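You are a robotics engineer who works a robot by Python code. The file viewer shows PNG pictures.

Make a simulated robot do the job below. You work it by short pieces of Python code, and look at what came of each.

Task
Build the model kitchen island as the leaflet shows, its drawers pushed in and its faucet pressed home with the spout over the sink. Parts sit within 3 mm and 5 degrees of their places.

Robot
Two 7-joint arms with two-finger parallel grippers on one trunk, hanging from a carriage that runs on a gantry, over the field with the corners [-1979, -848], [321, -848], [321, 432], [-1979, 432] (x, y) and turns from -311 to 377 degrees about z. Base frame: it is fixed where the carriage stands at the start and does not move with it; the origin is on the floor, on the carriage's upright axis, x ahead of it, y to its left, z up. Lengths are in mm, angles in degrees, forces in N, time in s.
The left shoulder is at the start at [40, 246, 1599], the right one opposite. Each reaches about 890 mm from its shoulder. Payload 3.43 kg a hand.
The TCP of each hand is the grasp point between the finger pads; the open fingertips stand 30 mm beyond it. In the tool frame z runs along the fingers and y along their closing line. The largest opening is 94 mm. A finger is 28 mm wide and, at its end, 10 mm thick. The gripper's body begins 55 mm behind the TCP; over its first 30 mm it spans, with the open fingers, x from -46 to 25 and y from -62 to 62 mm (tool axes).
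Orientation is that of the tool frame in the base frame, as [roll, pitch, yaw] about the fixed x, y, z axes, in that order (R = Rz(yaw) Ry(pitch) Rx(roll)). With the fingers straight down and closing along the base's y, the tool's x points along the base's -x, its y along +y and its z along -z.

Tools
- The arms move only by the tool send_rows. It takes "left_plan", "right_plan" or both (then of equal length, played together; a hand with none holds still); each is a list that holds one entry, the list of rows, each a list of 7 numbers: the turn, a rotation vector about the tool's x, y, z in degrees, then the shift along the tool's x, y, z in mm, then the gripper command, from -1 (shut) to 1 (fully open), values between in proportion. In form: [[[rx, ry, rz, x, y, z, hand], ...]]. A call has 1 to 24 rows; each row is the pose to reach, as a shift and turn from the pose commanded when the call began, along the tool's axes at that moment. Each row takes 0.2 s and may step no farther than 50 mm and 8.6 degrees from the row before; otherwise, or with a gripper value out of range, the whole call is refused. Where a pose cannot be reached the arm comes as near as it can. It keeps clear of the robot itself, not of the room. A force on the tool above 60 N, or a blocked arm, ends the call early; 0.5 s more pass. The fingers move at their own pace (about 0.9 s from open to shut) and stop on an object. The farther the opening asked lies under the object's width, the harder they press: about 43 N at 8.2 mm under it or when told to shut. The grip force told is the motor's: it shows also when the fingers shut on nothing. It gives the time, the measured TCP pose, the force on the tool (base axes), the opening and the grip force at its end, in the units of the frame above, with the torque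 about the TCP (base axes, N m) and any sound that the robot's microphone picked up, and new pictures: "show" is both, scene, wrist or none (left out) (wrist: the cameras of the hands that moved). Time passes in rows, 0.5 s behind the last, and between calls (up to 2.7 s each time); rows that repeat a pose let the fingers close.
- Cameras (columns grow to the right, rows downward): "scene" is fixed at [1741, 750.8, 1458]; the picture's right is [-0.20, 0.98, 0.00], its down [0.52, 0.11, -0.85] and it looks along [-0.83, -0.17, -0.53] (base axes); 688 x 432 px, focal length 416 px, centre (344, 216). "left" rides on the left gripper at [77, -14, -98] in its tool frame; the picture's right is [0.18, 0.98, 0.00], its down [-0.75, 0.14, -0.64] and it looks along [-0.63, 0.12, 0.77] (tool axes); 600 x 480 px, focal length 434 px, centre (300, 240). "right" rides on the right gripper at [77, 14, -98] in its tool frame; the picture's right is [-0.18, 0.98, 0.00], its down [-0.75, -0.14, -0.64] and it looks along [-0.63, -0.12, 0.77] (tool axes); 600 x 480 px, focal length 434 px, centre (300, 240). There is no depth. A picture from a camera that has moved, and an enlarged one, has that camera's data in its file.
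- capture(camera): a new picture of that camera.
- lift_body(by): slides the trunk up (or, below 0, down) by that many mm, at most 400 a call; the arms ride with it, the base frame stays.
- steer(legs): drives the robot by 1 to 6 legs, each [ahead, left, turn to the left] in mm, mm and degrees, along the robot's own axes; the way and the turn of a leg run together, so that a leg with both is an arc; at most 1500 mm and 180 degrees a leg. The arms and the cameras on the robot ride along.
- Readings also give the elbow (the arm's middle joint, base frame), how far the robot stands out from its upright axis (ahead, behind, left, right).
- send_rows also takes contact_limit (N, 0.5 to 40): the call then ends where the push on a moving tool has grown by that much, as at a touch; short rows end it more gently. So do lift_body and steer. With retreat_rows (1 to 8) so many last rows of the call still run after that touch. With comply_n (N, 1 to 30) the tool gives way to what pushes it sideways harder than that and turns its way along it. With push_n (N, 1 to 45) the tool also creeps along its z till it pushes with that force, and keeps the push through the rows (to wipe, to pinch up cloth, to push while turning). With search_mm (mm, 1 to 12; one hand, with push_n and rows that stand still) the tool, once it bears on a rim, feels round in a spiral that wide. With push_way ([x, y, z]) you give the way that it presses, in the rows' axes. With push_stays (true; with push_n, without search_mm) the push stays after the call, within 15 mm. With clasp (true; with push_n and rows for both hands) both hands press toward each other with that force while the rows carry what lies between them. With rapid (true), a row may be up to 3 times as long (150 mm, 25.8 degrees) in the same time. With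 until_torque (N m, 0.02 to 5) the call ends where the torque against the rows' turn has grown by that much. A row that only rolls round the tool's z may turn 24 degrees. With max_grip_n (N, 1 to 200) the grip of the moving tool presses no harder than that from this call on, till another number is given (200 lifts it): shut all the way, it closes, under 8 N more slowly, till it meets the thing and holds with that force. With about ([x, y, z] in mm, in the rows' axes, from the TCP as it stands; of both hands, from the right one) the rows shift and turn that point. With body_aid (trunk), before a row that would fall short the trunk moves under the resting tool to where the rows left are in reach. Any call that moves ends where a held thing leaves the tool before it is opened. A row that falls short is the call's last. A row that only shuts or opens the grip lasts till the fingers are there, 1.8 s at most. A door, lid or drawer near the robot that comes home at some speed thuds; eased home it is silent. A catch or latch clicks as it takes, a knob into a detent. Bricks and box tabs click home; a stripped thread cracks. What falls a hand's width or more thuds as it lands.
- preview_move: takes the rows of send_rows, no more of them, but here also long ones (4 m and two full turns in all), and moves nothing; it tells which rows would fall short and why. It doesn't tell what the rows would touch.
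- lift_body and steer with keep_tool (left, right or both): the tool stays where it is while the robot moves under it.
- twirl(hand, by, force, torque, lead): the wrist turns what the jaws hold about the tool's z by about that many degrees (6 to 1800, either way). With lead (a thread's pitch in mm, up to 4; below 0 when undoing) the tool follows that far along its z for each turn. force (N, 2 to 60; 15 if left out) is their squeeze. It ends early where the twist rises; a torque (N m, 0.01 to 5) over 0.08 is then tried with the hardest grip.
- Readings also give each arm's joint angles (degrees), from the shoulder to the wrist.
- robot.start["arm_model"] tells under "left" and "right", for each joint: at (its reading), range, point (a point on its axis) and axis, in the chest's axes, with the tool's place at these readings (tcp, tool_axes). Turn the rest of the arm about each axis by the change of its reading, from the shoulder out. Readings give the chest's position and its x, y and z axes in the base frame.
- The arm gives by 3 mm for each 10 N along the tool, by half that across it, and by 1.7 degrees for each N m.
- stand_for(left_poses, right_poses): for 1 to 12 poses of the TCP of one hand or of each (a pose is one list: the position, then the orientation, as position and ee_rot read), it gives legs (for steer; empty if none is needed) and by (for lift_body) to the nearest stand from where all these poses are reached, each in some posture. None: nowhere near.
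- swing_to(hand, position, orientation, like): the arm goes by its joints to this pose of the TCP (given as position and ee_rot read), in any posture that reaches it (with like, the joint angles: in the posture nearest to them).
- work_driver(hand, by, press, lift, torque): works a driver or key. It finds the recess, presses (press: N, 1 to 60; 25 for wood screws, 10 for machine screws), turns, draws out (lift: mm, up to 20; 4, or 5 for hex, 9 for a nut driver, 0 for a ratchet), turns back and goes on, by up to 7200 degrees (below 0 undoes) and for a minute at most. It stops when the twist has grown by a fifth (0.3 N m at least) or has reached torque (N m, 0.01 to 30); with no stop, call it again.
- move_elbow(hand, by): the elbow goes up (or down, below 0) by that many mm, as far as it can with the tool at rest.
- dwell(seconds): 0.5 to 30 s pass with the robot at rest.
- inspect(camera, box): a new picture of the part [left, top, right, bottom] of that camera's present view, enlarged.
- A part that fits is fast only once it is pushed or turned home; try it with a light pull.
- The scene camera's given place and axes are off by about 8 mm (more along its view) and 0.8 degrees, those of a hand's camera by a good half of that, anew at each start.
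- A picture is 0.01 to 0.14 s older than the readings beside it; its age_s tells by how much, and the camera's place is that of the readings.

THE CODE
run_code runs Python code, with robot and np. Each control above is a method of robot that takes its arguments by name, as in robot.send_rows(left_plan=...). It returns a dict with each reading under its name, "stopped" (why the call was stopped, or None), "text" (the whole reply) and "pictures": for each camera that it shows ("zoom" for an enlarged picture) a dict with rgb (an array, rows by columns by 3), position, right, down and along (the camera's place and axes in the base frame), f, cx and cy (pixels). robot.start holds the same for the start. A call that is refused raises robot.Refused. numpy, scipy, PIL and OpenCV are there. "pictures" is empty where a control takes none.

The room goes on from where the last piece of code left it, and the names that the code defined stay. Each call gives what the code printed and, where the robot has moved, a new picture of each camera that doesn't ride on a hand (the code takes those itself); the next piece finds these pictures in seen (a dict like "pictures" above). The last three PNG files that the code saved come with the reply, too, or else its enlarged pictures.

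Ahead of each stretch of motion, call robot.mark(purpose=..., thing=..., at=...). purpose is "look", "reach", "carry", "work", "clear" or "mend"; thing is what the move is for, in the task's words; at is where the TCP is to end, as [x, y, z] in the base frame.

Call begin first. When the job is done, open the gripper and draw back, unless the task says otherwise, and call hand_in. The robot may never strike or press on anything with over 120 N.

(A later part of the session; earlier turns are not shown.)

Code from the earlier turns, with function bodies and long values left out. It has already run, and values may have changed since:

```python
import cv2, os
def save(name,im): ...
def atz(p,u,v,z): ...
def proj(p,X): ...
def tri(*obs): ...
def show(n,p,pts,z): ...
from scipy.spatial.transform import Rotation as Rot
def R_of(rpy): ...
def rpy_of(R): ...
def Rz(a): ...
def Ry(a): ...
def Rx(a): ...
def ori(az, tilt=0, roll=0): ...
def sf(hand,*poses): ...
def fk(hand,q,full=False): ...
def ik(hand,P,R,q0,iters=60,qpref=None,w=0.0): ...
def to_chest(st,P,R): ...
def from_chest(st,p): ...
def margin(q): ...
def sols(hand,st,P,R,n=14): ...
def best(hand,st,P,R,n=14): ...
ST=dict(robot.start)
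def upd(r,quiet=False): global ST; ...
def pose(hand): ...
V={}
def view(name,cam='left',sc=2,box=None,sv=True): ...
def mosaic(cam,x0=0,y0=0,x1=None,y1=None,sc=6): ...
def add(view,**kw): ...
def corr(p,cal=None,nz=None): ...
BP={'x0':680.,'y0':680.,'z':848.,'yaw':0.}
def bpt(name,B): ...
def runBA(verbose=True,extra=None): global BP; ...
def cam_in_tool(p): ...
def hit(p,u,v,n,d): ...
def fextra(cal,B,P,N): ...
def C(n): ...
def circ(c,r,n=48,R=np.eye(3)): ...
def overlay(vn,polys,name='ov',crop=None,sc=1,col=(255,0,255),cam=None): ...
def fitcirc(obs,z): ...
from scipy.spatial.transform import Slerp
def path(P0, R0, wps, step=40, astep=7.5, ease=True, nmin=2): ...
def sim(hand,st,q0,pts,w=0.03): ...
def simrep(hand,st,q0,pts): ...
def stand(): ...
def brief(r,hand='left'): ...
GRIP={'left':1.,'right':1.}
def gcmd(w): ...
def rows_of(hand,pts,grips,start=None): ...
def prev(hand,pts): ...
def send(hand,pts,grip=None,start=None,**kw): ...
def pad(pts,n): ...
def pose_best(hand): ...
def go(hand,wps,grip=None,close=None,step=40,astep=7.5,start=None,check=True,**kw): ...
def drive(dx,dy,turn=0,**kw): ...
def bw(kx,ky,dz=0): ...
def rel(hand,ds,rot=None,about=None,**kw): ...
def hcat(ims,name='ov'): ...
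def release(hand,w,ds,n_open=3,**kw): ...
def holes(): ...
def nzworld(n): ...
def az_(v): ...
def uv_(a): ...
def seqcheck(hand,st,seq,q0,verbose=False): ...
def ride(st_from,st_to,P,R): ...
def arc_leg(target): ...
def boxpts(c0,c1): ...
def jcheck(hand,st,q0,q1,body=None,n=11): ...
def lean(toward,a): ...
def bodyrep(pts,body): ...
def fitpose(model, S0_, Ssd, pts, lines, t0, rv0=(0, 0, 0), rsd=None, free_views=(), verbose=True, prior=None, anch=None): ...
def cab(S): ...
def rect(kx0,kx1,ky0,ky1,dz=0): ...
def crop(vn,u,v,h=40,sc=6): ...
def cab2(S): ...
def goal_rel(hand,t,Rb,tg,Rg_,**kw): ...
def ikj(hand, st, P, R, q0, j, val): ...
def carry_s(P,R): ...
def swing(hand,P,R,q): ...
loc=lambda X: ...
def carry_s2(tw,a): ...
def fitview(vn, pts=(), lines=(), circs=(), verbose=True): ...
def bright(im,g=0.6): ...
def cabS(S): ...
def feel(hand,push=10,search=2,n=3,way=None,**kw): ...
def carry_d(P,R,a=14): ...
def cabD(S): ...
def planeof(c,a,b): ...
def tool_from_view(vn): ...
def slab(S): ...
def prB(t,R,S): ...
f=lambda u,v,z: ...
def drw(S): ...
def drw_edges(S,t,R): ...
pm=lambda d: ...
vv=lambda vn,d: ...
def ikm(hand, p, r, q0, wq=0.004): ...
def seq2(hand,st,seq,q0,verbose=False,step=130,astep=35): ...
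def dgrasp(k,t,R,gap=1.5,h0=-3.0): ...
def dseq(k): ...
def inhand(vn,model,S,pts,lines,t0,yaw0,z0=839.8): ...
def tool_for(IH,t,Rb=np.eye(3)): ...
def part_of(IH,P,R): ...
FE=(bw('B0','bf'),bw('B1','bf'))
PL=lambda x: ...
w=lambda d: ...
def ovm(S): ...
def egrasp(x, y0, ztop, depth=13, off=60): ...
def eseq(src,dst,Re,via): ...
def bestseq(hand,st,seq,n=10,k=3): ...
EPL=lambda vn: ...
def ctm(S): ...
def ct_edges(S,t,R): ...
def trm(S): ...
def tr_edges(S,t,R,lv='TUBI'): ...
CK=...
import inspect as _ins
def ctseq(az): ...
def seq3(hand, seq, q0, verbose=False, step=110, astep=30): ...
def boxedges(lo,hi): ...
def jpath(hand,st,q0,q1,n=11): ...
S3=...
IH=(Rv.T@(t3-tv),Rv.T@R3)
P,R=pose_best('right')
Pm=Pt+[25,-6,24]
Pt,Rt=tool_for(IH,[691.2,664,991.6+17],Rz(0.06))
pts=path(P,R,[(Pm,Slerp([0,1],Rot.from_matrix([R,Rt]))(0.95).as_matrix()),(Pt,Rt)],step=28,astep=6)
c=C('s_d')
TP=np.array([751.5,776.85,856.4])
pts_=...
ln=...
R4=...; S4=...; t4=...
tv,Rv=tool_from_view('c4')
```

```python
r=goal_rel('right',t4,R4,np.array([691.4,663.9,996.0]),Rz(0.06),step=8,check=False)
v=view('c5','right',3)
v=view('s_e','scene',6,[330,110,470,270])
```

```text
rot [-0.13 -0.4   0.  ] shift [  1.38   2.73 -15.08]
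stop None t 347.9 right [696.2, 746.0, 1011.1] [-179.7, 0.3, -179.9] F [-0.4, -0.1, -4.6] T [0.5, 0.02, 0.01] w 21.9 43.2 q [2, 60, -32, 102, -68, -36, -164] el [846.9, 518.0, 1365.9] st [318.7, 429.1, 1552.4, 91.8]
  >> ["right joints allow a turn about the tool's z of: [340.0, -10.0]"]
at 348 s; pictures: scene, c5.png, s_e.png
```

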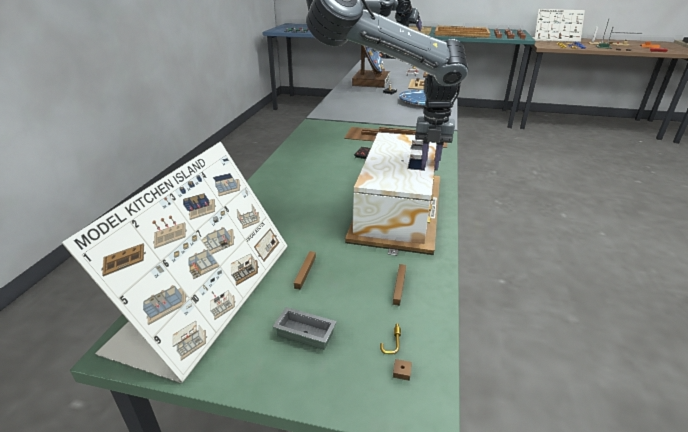

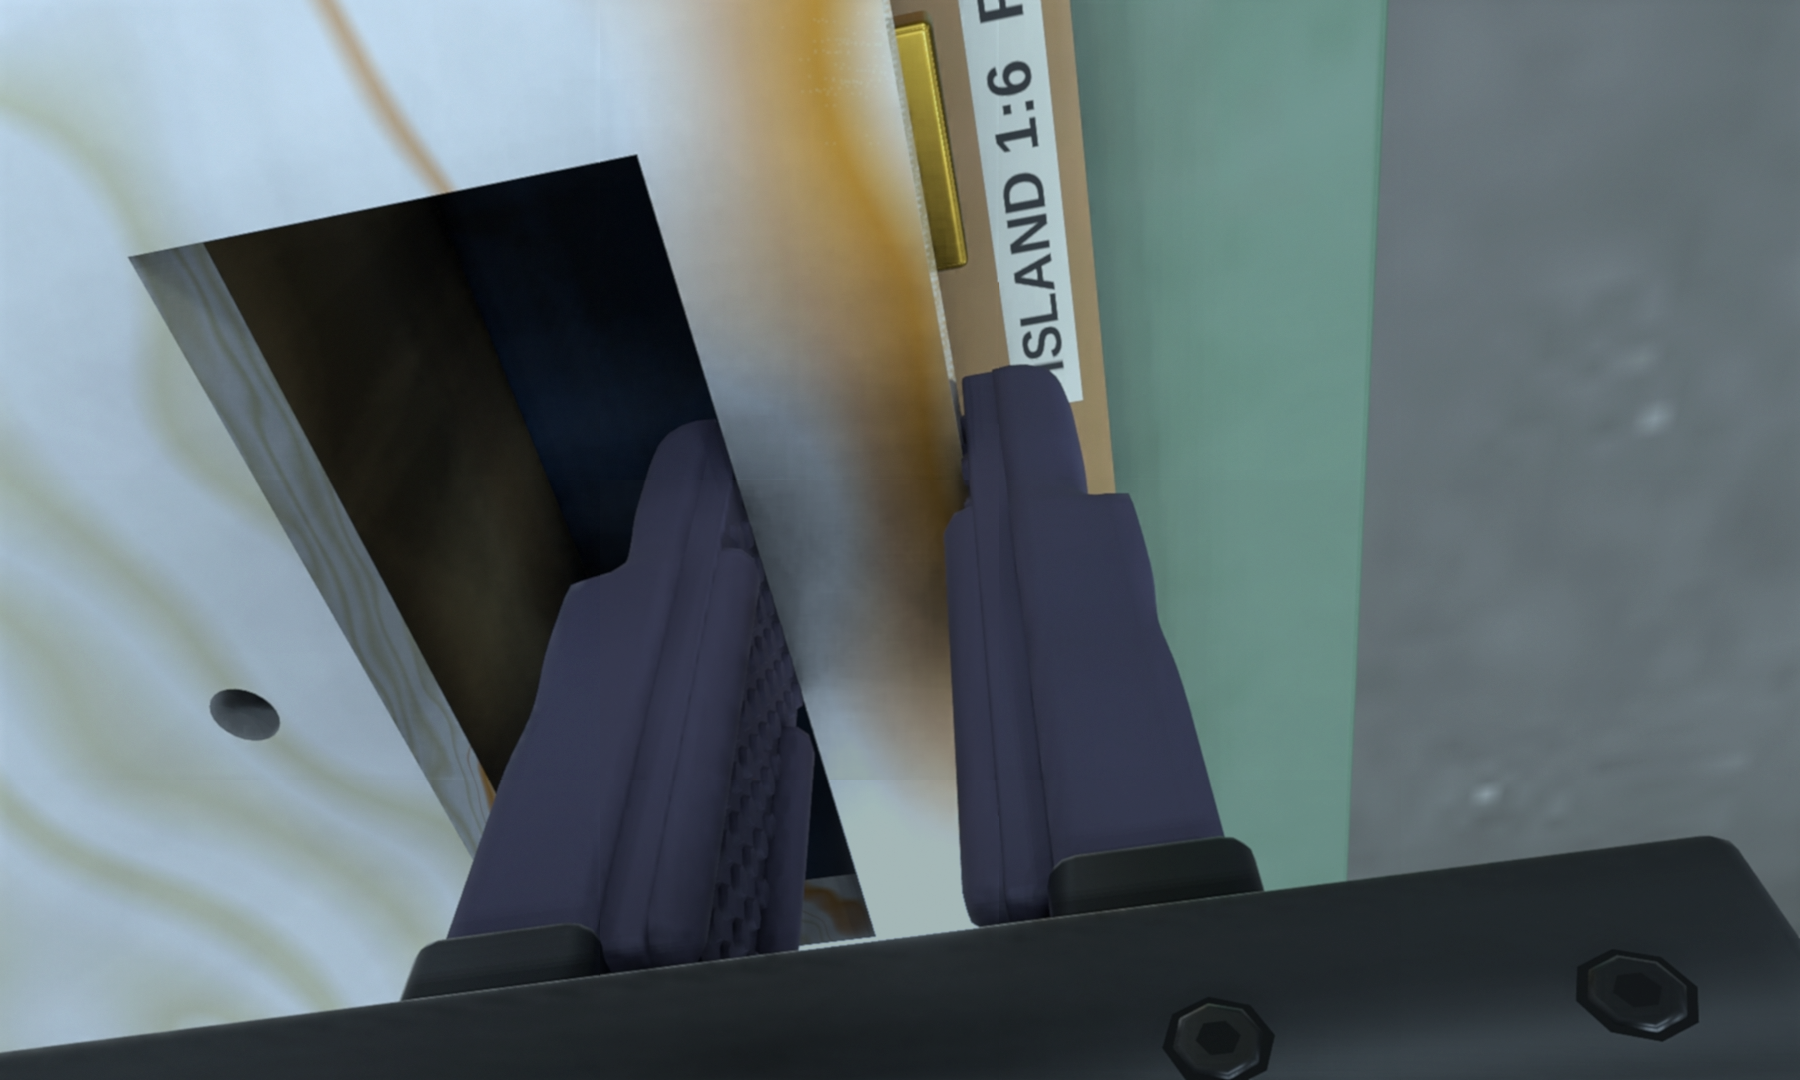

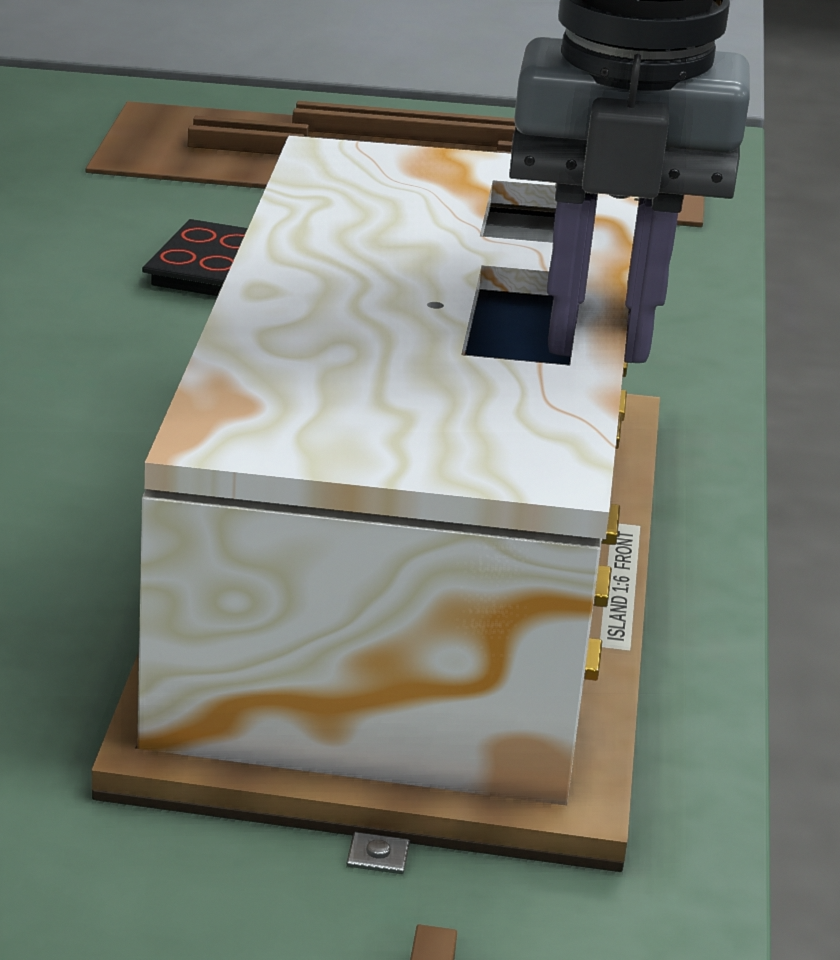

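```python
fitview('c5',pts=[(TP,1082,400)],lines=[(*FE,1115,492),(*FE,1071,0),(TP,TP-[120,0.13,0],1042,0)])
pts_=vv('c5',dict(Smb=(128,257),Smf=(637,155),Spf=(875,936),F=(245,714.5)))+vv('s_e',dict(Tpb=(145.5,462),Tpf=(609.5,512.5),Bpb=(145,488.5),Bpf=(607,538.5),Tmb=(289,136),Spb=(462,355),Spf=(571,365),Smb=(482,266),Cmb=(493,181),Cpb=(481,236),F=(435,305)))
ln=[('c5',)+l[1:] for l in ln]
t5,R5,S5=fitpose(ctm,S4,dict(hl=.4,hd=.2,th=.2,sx=.4,sy=.2,sw=.1,sd=.1,fy=.2),pts_,ln,[691,664,996],(0,0,0),rsd=(2,2,1))
tv,Rv=tool_from_view('c5');print(tv.round(1),rpy_of(Rv).round(2));print([x.round(2) for x in (part_of(IH,tv,Rv)[0],rpy_of(part_of(IH,tv,Rv)[1]))])
overlay('s_e',ct_edges(S5,np.array([691.4,663.9,t5[2]]),Rz(.06)),'o1',crop=(100,420,680,600),sc=3)
```

```text
c5 noise [-0.54  0.36  0.18 -0.02 -0.01 -0.03] res [ 1.8  0.1  0.1 -1.7  0.5]
rms 0.9 []
t [691.64 665.47 995.34] +- [0.42 0.11 0.18] rv [ 0.06 -0.23  0.15] +- [0.14 0.09 0.05] {'hl': 190.04, 'hd': 91.82, 'th': 11.95, 'sx': 9.81, 'sy': 46.07, 'sw': 50.41, 'sd': 23.41, 'fy': 6.14} {}
[ 697.1  746.2 1009.8] [-179.75    0.31 -179.7 ]
[array([692.04, 665.61, 995.61]), array([-0.15, -0.2 ,  0.24])]
at 348 s; pictures: o1.png
```

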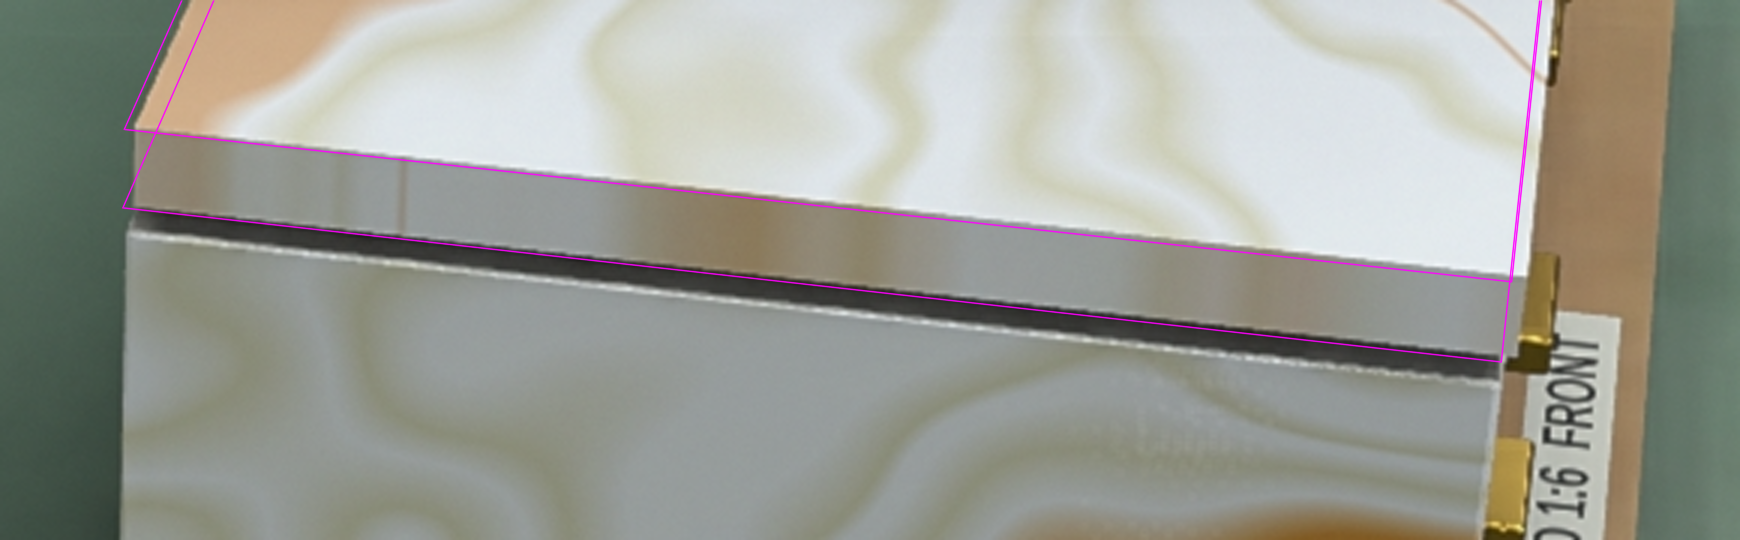

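```python
P,R=pose_best('right')
Q1=Rot.from_rotvec([0.15,0.2,-0.06],degrees=True).as_matrix();Q2=Rot.from_rotvec([0.55,0.2,-0.06],degrees=True).as_matrix()
pts=[(P+[-0.3,-1.3,-0.7],Q1@R),(P+[-0.3,-1.3,-2.2],Q1@R),(P+[-0.3,-1.3,-3.7],Q2@R),(P+[-0.3,-1.3,-4.9],Q2@R)]
r=send('right',pts,-1,start=(P,R),contact_limit=10)
v=view('c6','right',3,sv=False)
v=view('s_f','scene',6,[330,110,470,270])
overlay('s_f',ct_edges(S5,np.array([691.4,663.9,992]),Rz(.06)),'o1',crop=(100,420,680,600),sc=3)
```

```text
stop None t 349.1 right [696.0, 745.0, 1007.1] [-179.6, 0.0, -179.8] F [-0.3, 0.8, -2.1] T [0.08, 0.01, -0.02] w 21.9 42.8 q [2, 60, -32, 102, -68, -36, -164] el [845.4, 516.3, 1368.3] st [318.8, 429.2, 1552.5, 91.8]
  >> ["right joints allow a turn about the tool's z of: [350.0, -10.0]"]
at 349 s; pictures: scene, s_f.png, o1.png
```

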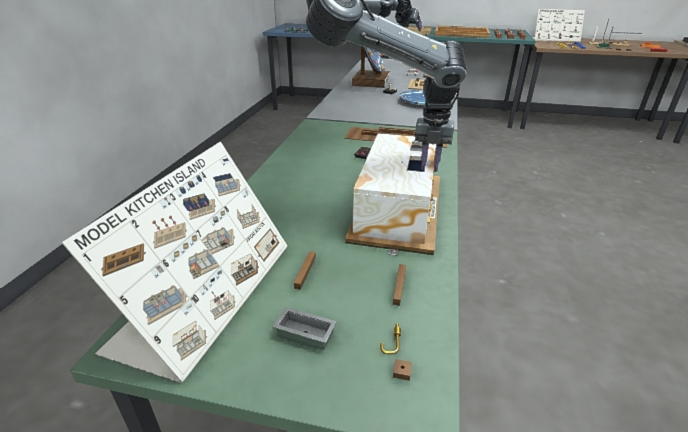

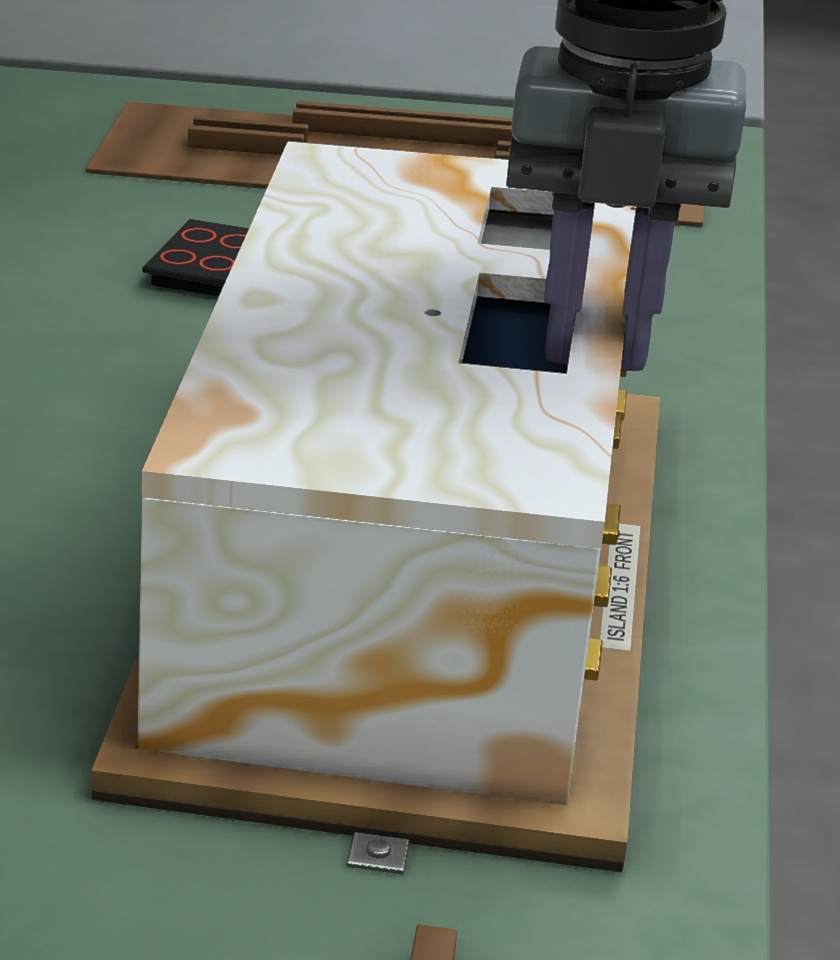

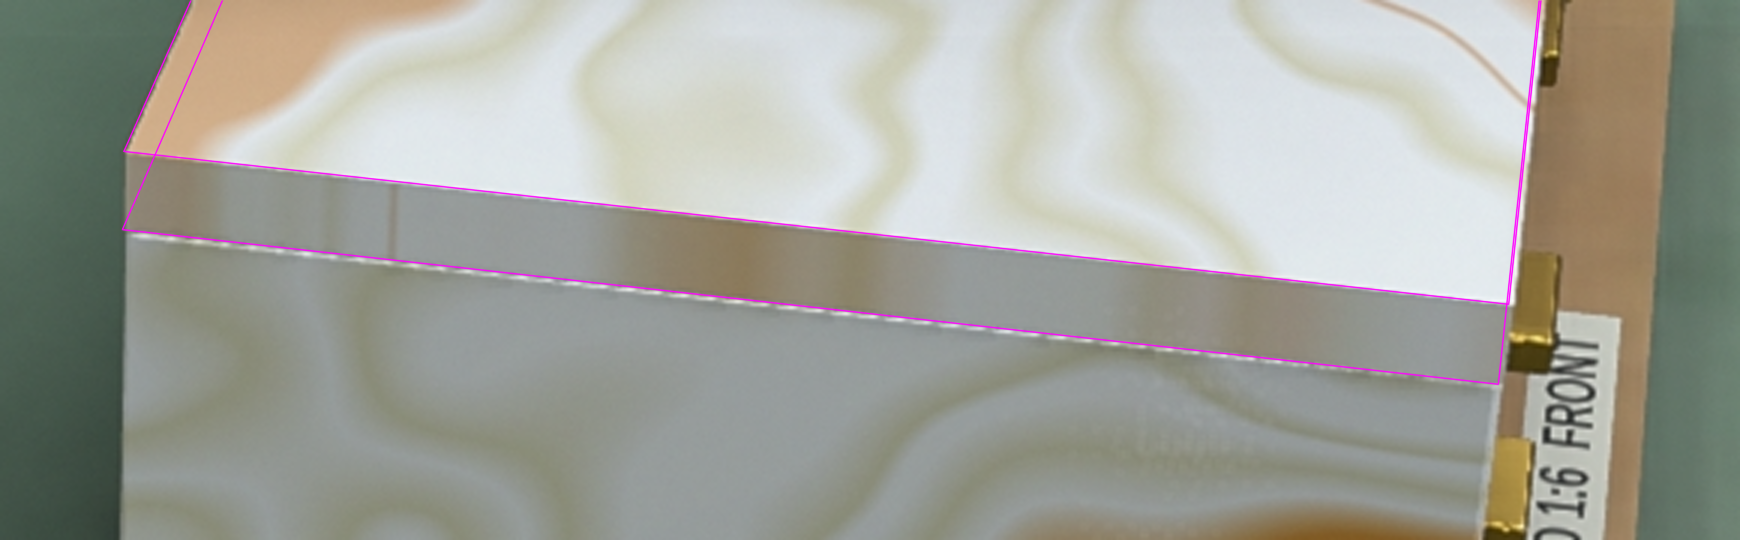

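```python
save('c6.png',V['c6']['rgb'][0:720,600:1500])
tK,RK,SKk=CK;print(CK)
P,R=pose_best('right')
Pk=np.array([tK[0],tK[1],853-5+30.4]);Rk=ori(-9.2)
wps=[(P+[0,0,38],R),(np.array([560,655,1055.]),ori(-3)),(np.array([420,560,1035.]),ori(-7)),(Pk+[0,0,45],Rk)]
pts=path(P,R,wps,step=42);print(len(pts));prev('right',pts)
print(seq3('right',[(stand(),P,R)]+[(stand(),*w) for w in wps]+[(stand(),Pk,Rk)],ST['right_joint angles'],True))
for p,_ in pts: print(p.round())
```

```text
(array([331.55280287, 501.6780008 , 839.95530475]), array([[ 9.87216268e-01,  1.59386168e-01, -2.99698367e-04],
       [-1.59386334e-01,  9.87216075e-01, -6.46730407e-04],
       [ 1.92787163e-04,  6.86230603e-04,  9.99999746e-01]]), {'a': np.float64(41.67526699714598), 'b': np.float64(27.26726184081249), 'H': np.float64(13.01895976088419), 'ft': np.float64(2.9700054275757513), 'c': np.float64(36.44232716790712), 'd': np.float64(23.602663314816418), 'e': 1, 'f': 1})
14
  preview: every row is in reach
    [319, 429, 1552, 92] [ 696.  745. 1045.] [  27   71  -63  109  -62  -27 -152] 20 0.1 [ 874.  560. 1439.]
    [319, 429, 1552, 92] [ 560.  655. 1055.] [  44   60  -92  127  -65  -43 -118] 17 0.0 [ 838.  620. 1410.]
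    [319, 429, 1552, 92] [ 420.  560. 1035.] [  49   24 -114  123  -78  -53  -69] 6 0.1 [ 667.  715. 1333.]
    [319, 429, 1552, 92] [332. 502. 923.] [  31   12 -113   96  -56  -61  -92] 28 0.0 [ 600.  641. 1257.]
    [319, 429, 1552, 92] [332. 502. 878.] [  27   12 -113   87  -41  -58 -108] 34 0.0 [ 603.  622. 1247.]
(0.1, 6, 1247, [27, 12, -113, 87, -41, -58, -108])
[ 696.  745. 1028.]
[ 676.  732. 1050.]
[ 641.  709. 1053.]
[ 606.  685. 1054.]
[ 570.  662. 1055.]
[ 535.  638. 1054.]
[ 500.  614. 1051.]
[ 466.  591. 1046.]
[ 431.  567. 1038.]
[ 398.  546. 1023.]
[372. 528. 995.]
[351. 514. 962.]
[337. 505. 935.]
[332. 502. 923.]
at 349 s; pictures: scene, c6.png
```

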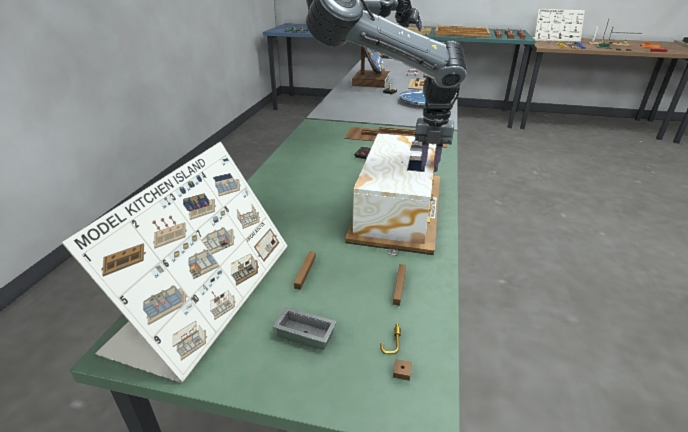

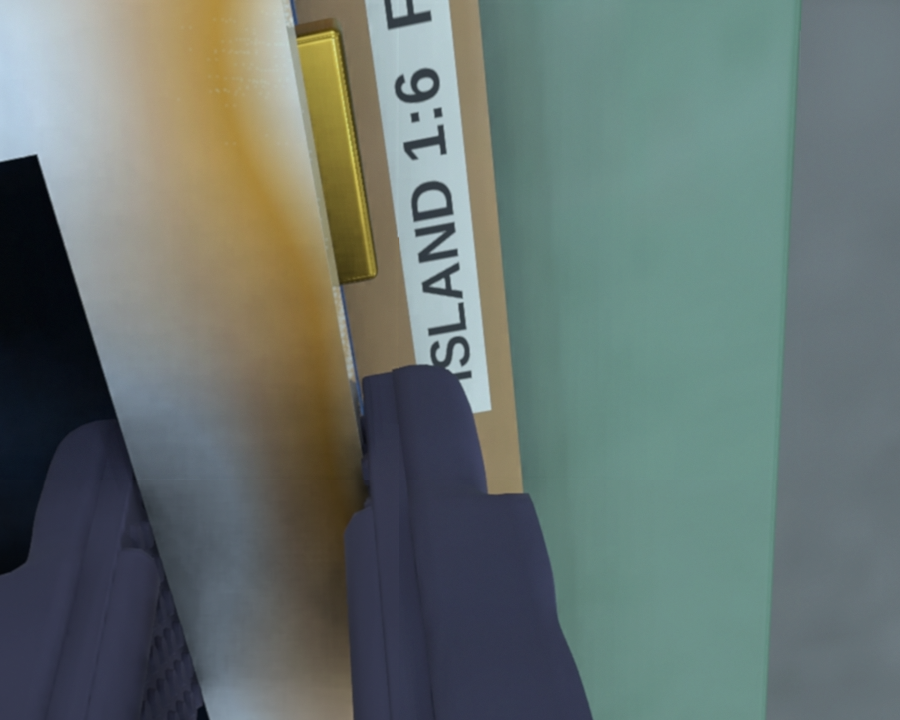

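```python
fitview('c6',pts=[(TP,1091,410)],lines=[(*FE,1123,492),(*FE,1078,0),(TP,TP-[120,0.13,0],1049,0)])
tv,Rv=tool_from_view('c6');t6=part_of(IH,tv,Rv);print(t6[0].round(2),rpy_of(t6[1]).round(2))
assert abs(t6[0][0]-691.4)<1.3
P,R=pose('right')
robot.mark(purpose='clear',thing='countertop',at=[float(P[0]),float(P[1]),float(P[2]+45)])
r=release('right',36,[[0,0,45]],step=25)
v=view('c7','right',3)
v=view('s_g','scene',6,[330,110,470,270])
```

```text
c6 noise [-0.72  0.43  0.22 -0.02 -0.02 -0.02] res [ 1.   0.3 -0.4 -1.1  0.1]
[691.76 664.56 992.65] [-0.19  0.15  0.1 ]
stop None t 350.9 right [695.4, 743.6, 1051.7] [179.9, -0.1, -179.9] F [-0.1, -0.2, -0.2] T [0.0, 0.0, -0.02] w 36.1 0.1 q [4, 66, -33, 110, -72, -32, -156] el [863.9, 522.5, 1397.3] st [318.0, 428.9, 1549.7, 91.8]
  >> ["right joints allow a turn about the tool's z of: [330.0, -20.0]"]
at 351 s; pictures: scene, c7.png, s_g.png
```

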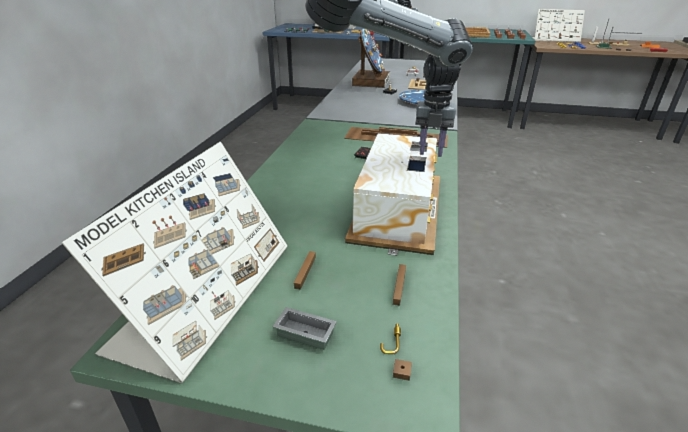

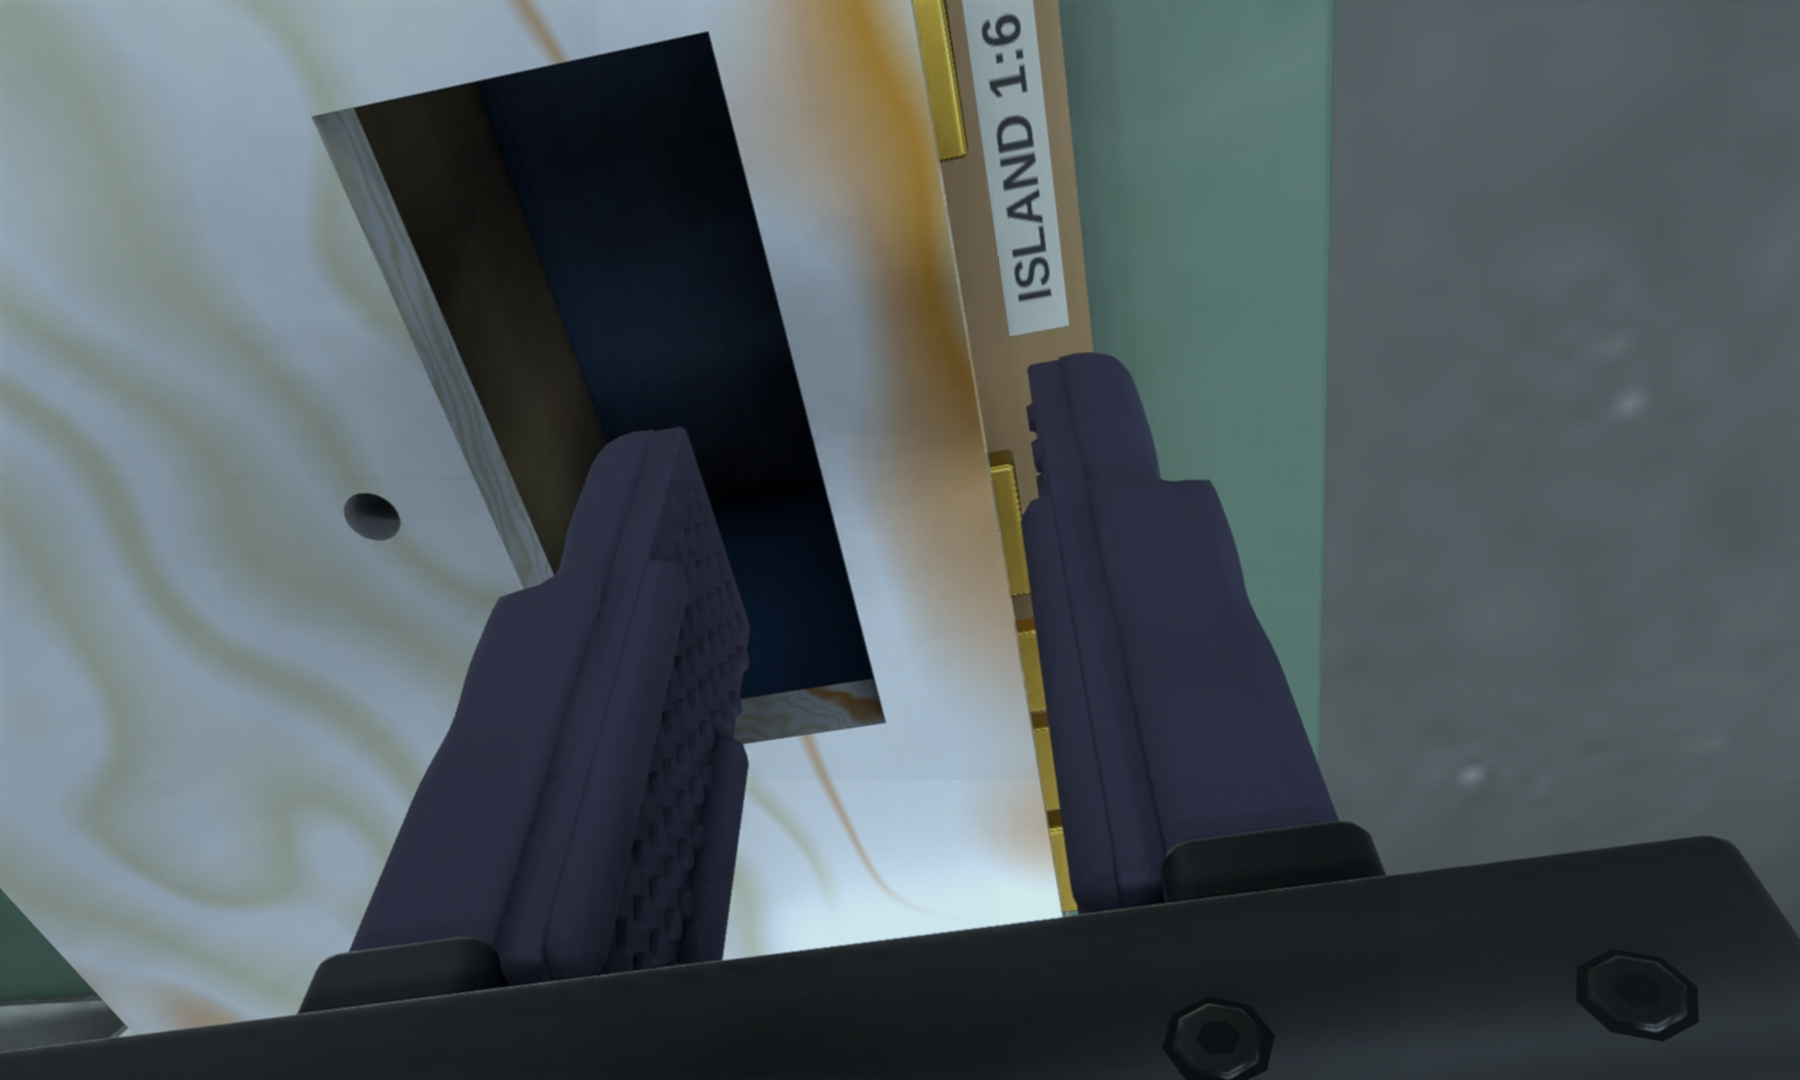

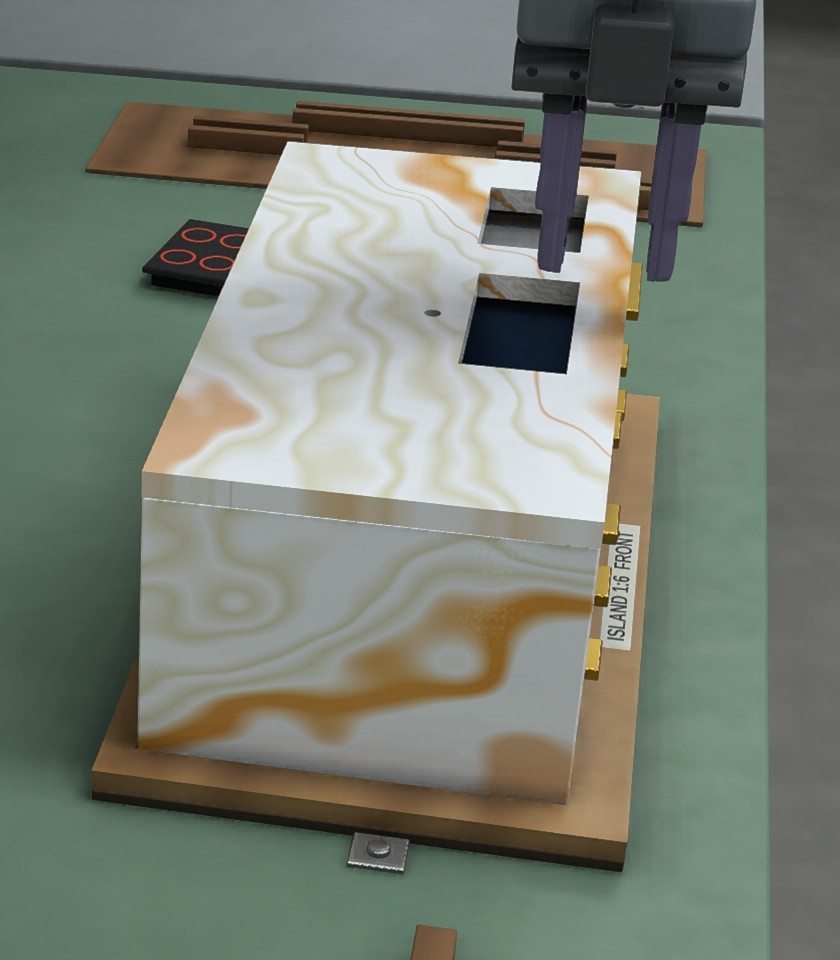

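```python
fitview('c7',pts=[(TP,1069,325),(TP-[0,13.9,0],1010,335)],lines=[(*FE,1094,350),(*FE,1058,0),(TP,TP-[120,0.13,0],1032,0)])
pts_=vv('c7',dict(Smb=(312,116),Smf=(709,32),Spf=(886,722),F=(372.5,516.5)))+vv('s_g',dict(Tpb=(142.5,470.5),Tpf=(603.5,521.5),Bpb=(142,497),Bpf=(601,548),Tmb=(287,142),Tmf=(641,171),Spb=(458,363.5),Spf=(566.5,374),Smb=(479,273.5),Smf=(579,282),Cmb=(491,187.5),Cpb=(478,243),Cmf=(588,195.5),Cpf=(582,252),F=(432.5,313)))
ln=[('c7','smb','spb',354,108),('c7','smb','spb',554,573),('c7','Smb','Spb',524,588),('c7','Tmf','Tpf',912,0),('c7','Tmf','Tpf',1062,916),('c7','spb','spf',743,698),('c7','spb','spf',874,679),('c7','Spb','Spf',746,743),('c7','Tmb','Tpb',0,890),('c7','Tmb','Tpb',128,1030)]
tF,RF,SF=fitpose(ctm,S5,dict(hl=.4,hd=.2,th=.2,sx=.4,sy=.2,sw=.2,sd=.15,fy=.2,cx=.7,cy=.5,cw=.4,cd=.3),pts_,ln,[691,664,992],(0,0,0),rsd=(.1,.1,1))
MF={k:tF+RF@np.array(v_,float) for k,v_ in ctm(SF).items()}
P,R=pose_best('right')
robot.mark(purpose='reach',thing='cooktop',at=[float(x) for x in Pk])
wps=[(np.array([560,655,1053.]),ori(-3)),(np.array([420,560,1035.]),ori(-7)),(Pk+[0,0,36],Rk)]
pts=path(P,R,wps,step=42);print(len(pts));prev('right',pts)
r=send('right',pts,list(np.linspace(GRIP['right'],gcmd(70),len(pts))),start=(P,R))
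v=view('k1','right',3)
overlay('k1',tr_edges(SKk,tK,RK),'k1')
```

```text
c7 noise [-0.49  0.77  0.32 -0.04 -0.02 -0.01] res [ 0.5 -0.1  0.6  0.6 -1.4 -1.2 -0.7]
rms 0.7 []
t [691.07 664.48 991.63] +- [0.34 0.12 0.16] rv [ 0.01 -0.02 -0.01] +- [0.07 0.06 0.05] {'hl': 189.96, 'hd': 91.92, 'th': 11.91, 'sx': 9.99, 'sy': 46.11, 'sw': 50.3, 'sd': 23.39, 'fy': 6.22, 'cx': -113.24, 'cy': 42.84, 'cw': 37.37, 'cd': 24.39} {}
14
  preview: every row is in reach
stop None t 354.2 right [334.5, 502.4, 912.7] [179.8, 0.0, 171.0] F [-0.2, -0.3, 0.1] T [0.03, 0.0, -0.02] w 69.8 0.1 q [40, 5, -125, 94, -53, -53, -81] el [558.3, 679.0, 1278.7] st [318.0, 428.9, 1549.9, 91.8]
  >> ["right joints allow a turn about the tool's z of: [360.0, -110.0]"]
at 354 s; pictures: scene, k1.png
```

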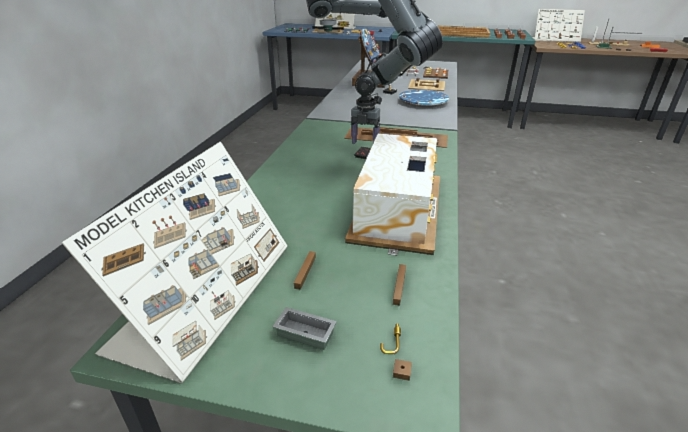

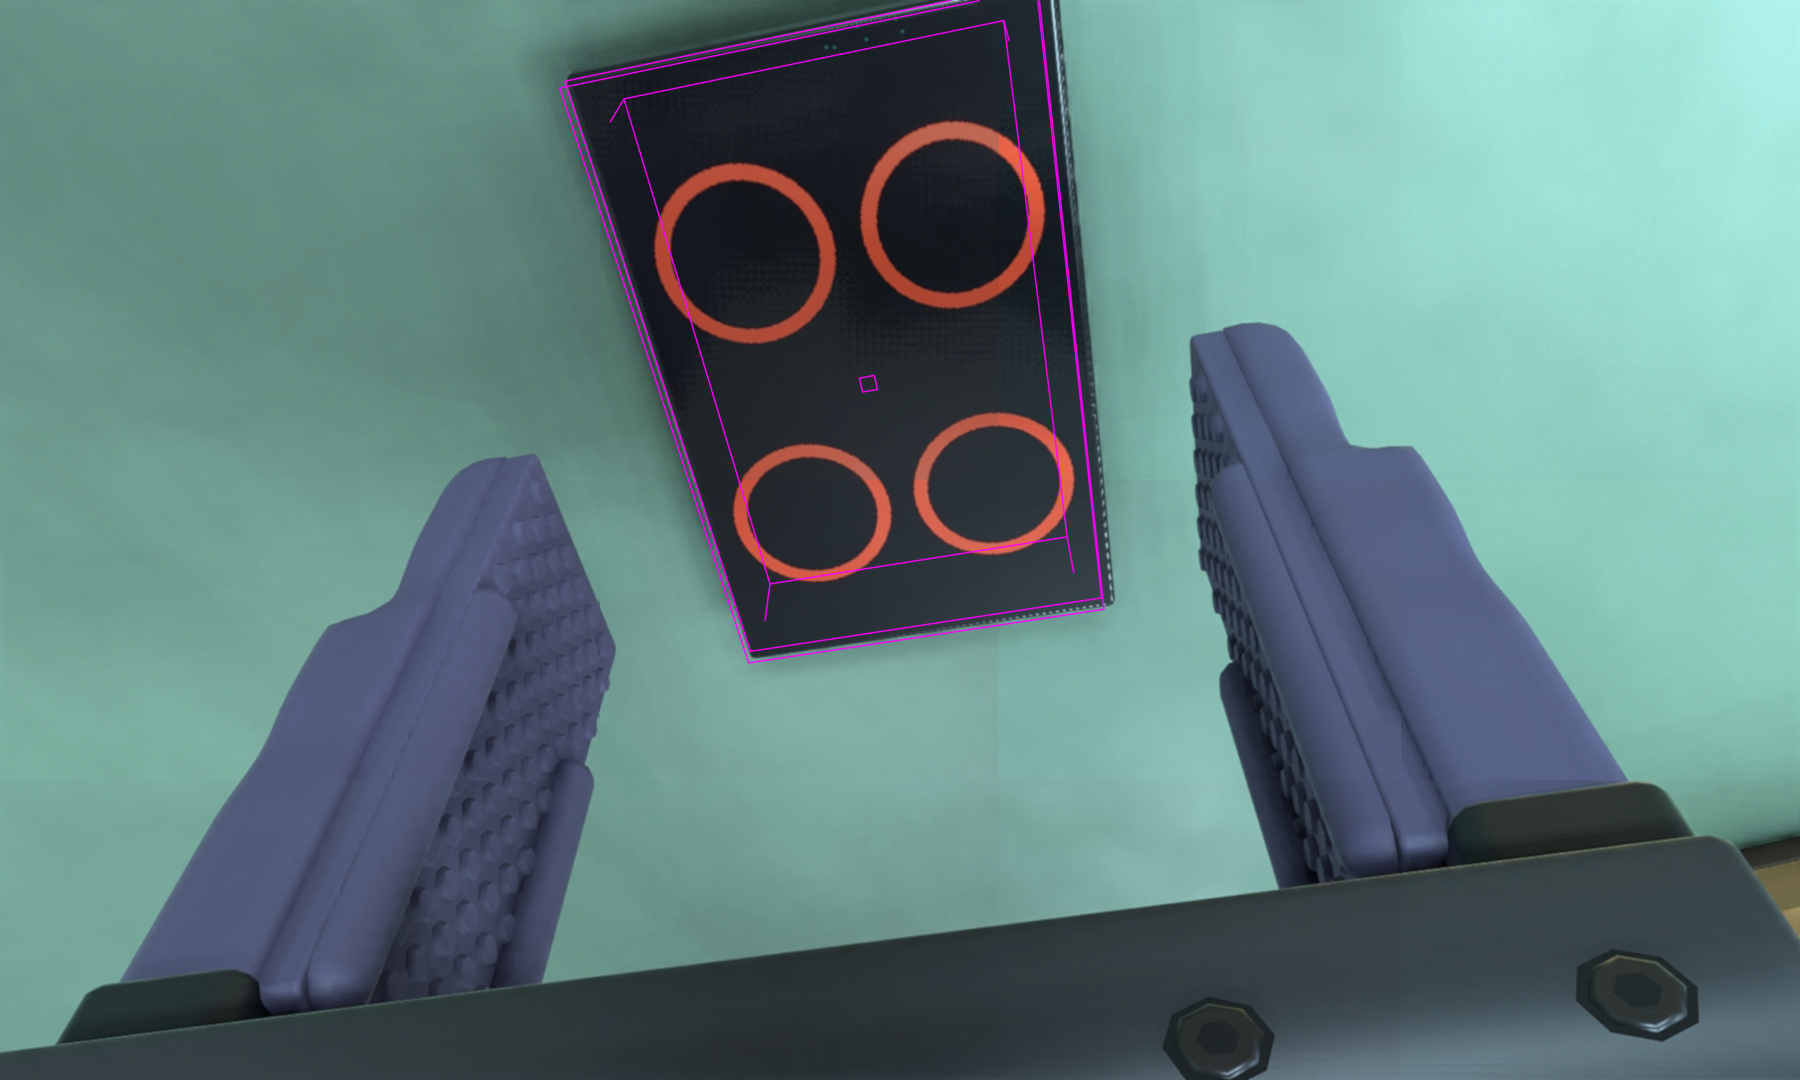

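```python
def edge_pts(vn,A,B,n=8,half=12,lo=0.1,hi=0.9,sign=0,ch=None,cam=None):
    # sub-pixel strongest edge across the projected segment A-B (world) 
    c=cam or C(vn);im=V[vn]['rgb'].astype(float);g=im.mean(2) if ch is None else im@np.array(ch,float)
    from scipy.ndimage import map_coordinates,gaussian_filter1d
    out=[]
    a,b=proj(c,np.array([A,B]));d=(b-a)/np.linalg.norm(b-a);nn=np.array([-d[1],d[0]]);s=np.arange(-half,half+.01,.25)
    for f in np.linspace(lo,hi,n):
        p=proj(c,A+(B-A)*f)[0]
        if not(half<p[0]<g.shape[1]-half and half<p[1]<g.shape[0]-half): continue
        pr=np.mean([map_coordinates(g,[(p[1]+k*d[1]+s*nn[1])-.5,(p[0]+k*d[0]+s*nn[0])-.5],order=1) for k in range(-5,6)],0)
        dg=gaussian_filter1d(pr,4,order=1);sc=np.abs(dg) if sign==0 else sign*dg
        i=np.argmax(sc[4:-4])+4;out.append(tuple((p+s[i]*nn).round(1)))
    return out
def auto_lines(vn,model,S,t,R,pairs,**kw):
    M=model(S);o=[]
    for pr in pairs:
        a,b=pr[:2];k=dict(kw);k.update(pr[2] if len(pr)>2 else {})
        o+=[(vn,a,b,u,w) for u,w in edge_pts(vn,t+R@np.array(M[a],float),t+R@np.array(M[b],float),**k)]
    return o
def show_pts(vn,ln,polys=(),name='o1',crop=None,sc=1):
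    im=overlay(vn,polys,None,crop=crop,sc=sc);x0,y0=(crop[:2] if crop else (0,0))
    for l in ln:
        if l[0]==vn: cv2.circle(im,(int((l[3]-x0)*sc),int((l[4]-y0)*sc)),3,(255,255,0),-1)
    save(name+'.png',im)
ln=auto_lines('k1',trm,SKk,tK,RK,[('Tmb','Tpb'),('Tpb','Tpf'),('Tmf','Tpf'),('Umb','Umf')],half=22,ch=(0,1,0))
tK2,RK2,SK2=fitpose(trm,SKk,dict(a=.4,b=.4),[],ln,tK,(0,0,-9.2),rsd=(.1,.1,1),prior=lambda t,R,S:[(t[2]-839.9)/.7])
show_pts('k1',ln,tr_edges(SK2,tK2,RK2),crop=(450,0,1250,720))
c=C('k1')
for u,w in [(745,253),(953,214),(812,512),(994,483)]: print((RK2.T@(atz(c,u,w,tK2[2]+13)-tK2)).round(1))
tv,Rv=tool_from_view('k1');print(tv.round(1),rpy_of(Rv).round(2))
```

```text
rms 1.7 [('k1TmfTpf', np.float64(5.3)), ('k1TmfTpf', np.float64(5.5))]
t [331.26 503.08 840.01] +- [0.28 0.12 0.63] rv [ 0.02 -0.03 -9.22] +- [0.1  0.1  0.14] {'a': 41.56, 'b': 27.7} {}
[-19.1 -12.8  13. ]
[-19.1  13.   13. ]
[ 18. -13.  13.]
[18.1 12.8 13. ]
[333.3 502.8 912.9] [ 1.7986e+02 -2.0000e-02  1.7114e+02]
at 354 s; pictures: o1.png
```

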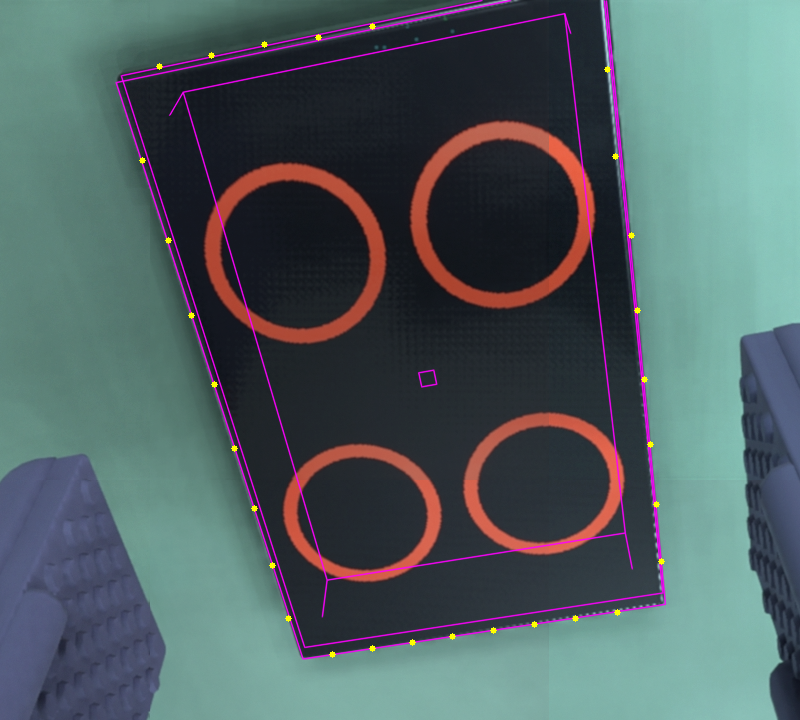

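```python
CK=(tK2,RK2,SK2);tK,RK,SKk=CK
Pg=np.array([tK[0],tK[1],tK[2]+13-5.8+30.4]);Rg=ori(-9.22)
P,R=pose_best('right');Pt=P+(Pg-tv);Rt=(Rg@Rv.T)@R
pts=path(P,R,[(Pt,Rt)],step=16);prev('right',pts)
pts=pts+[pts[-1]];g=[GRIP['right']]*(len(pts)-1)+[-1]
r=send('right',pts,g,start=(P,R))
v=view('k2','right',3)
```

```text
preview: every row is in reach
stop None t 356.3 right [331.4, 501.3, 876.9] [-179.8, 0.2, 170.6] F [-1.5, -1.1, 0.3] T [0.01, 0.01, 0.01] w 54.9 42.9 q [38, 3, -129, 87, -46, -49, -87] el [550.1, 668.6, 1268.0] st [318.0, 428.9, 1549.8, 91.8]
  >> ["right joints allow a turn about the tool's z of: [340.0, -100.0]"]
at 356 s; pictures: scene, k2.png
```

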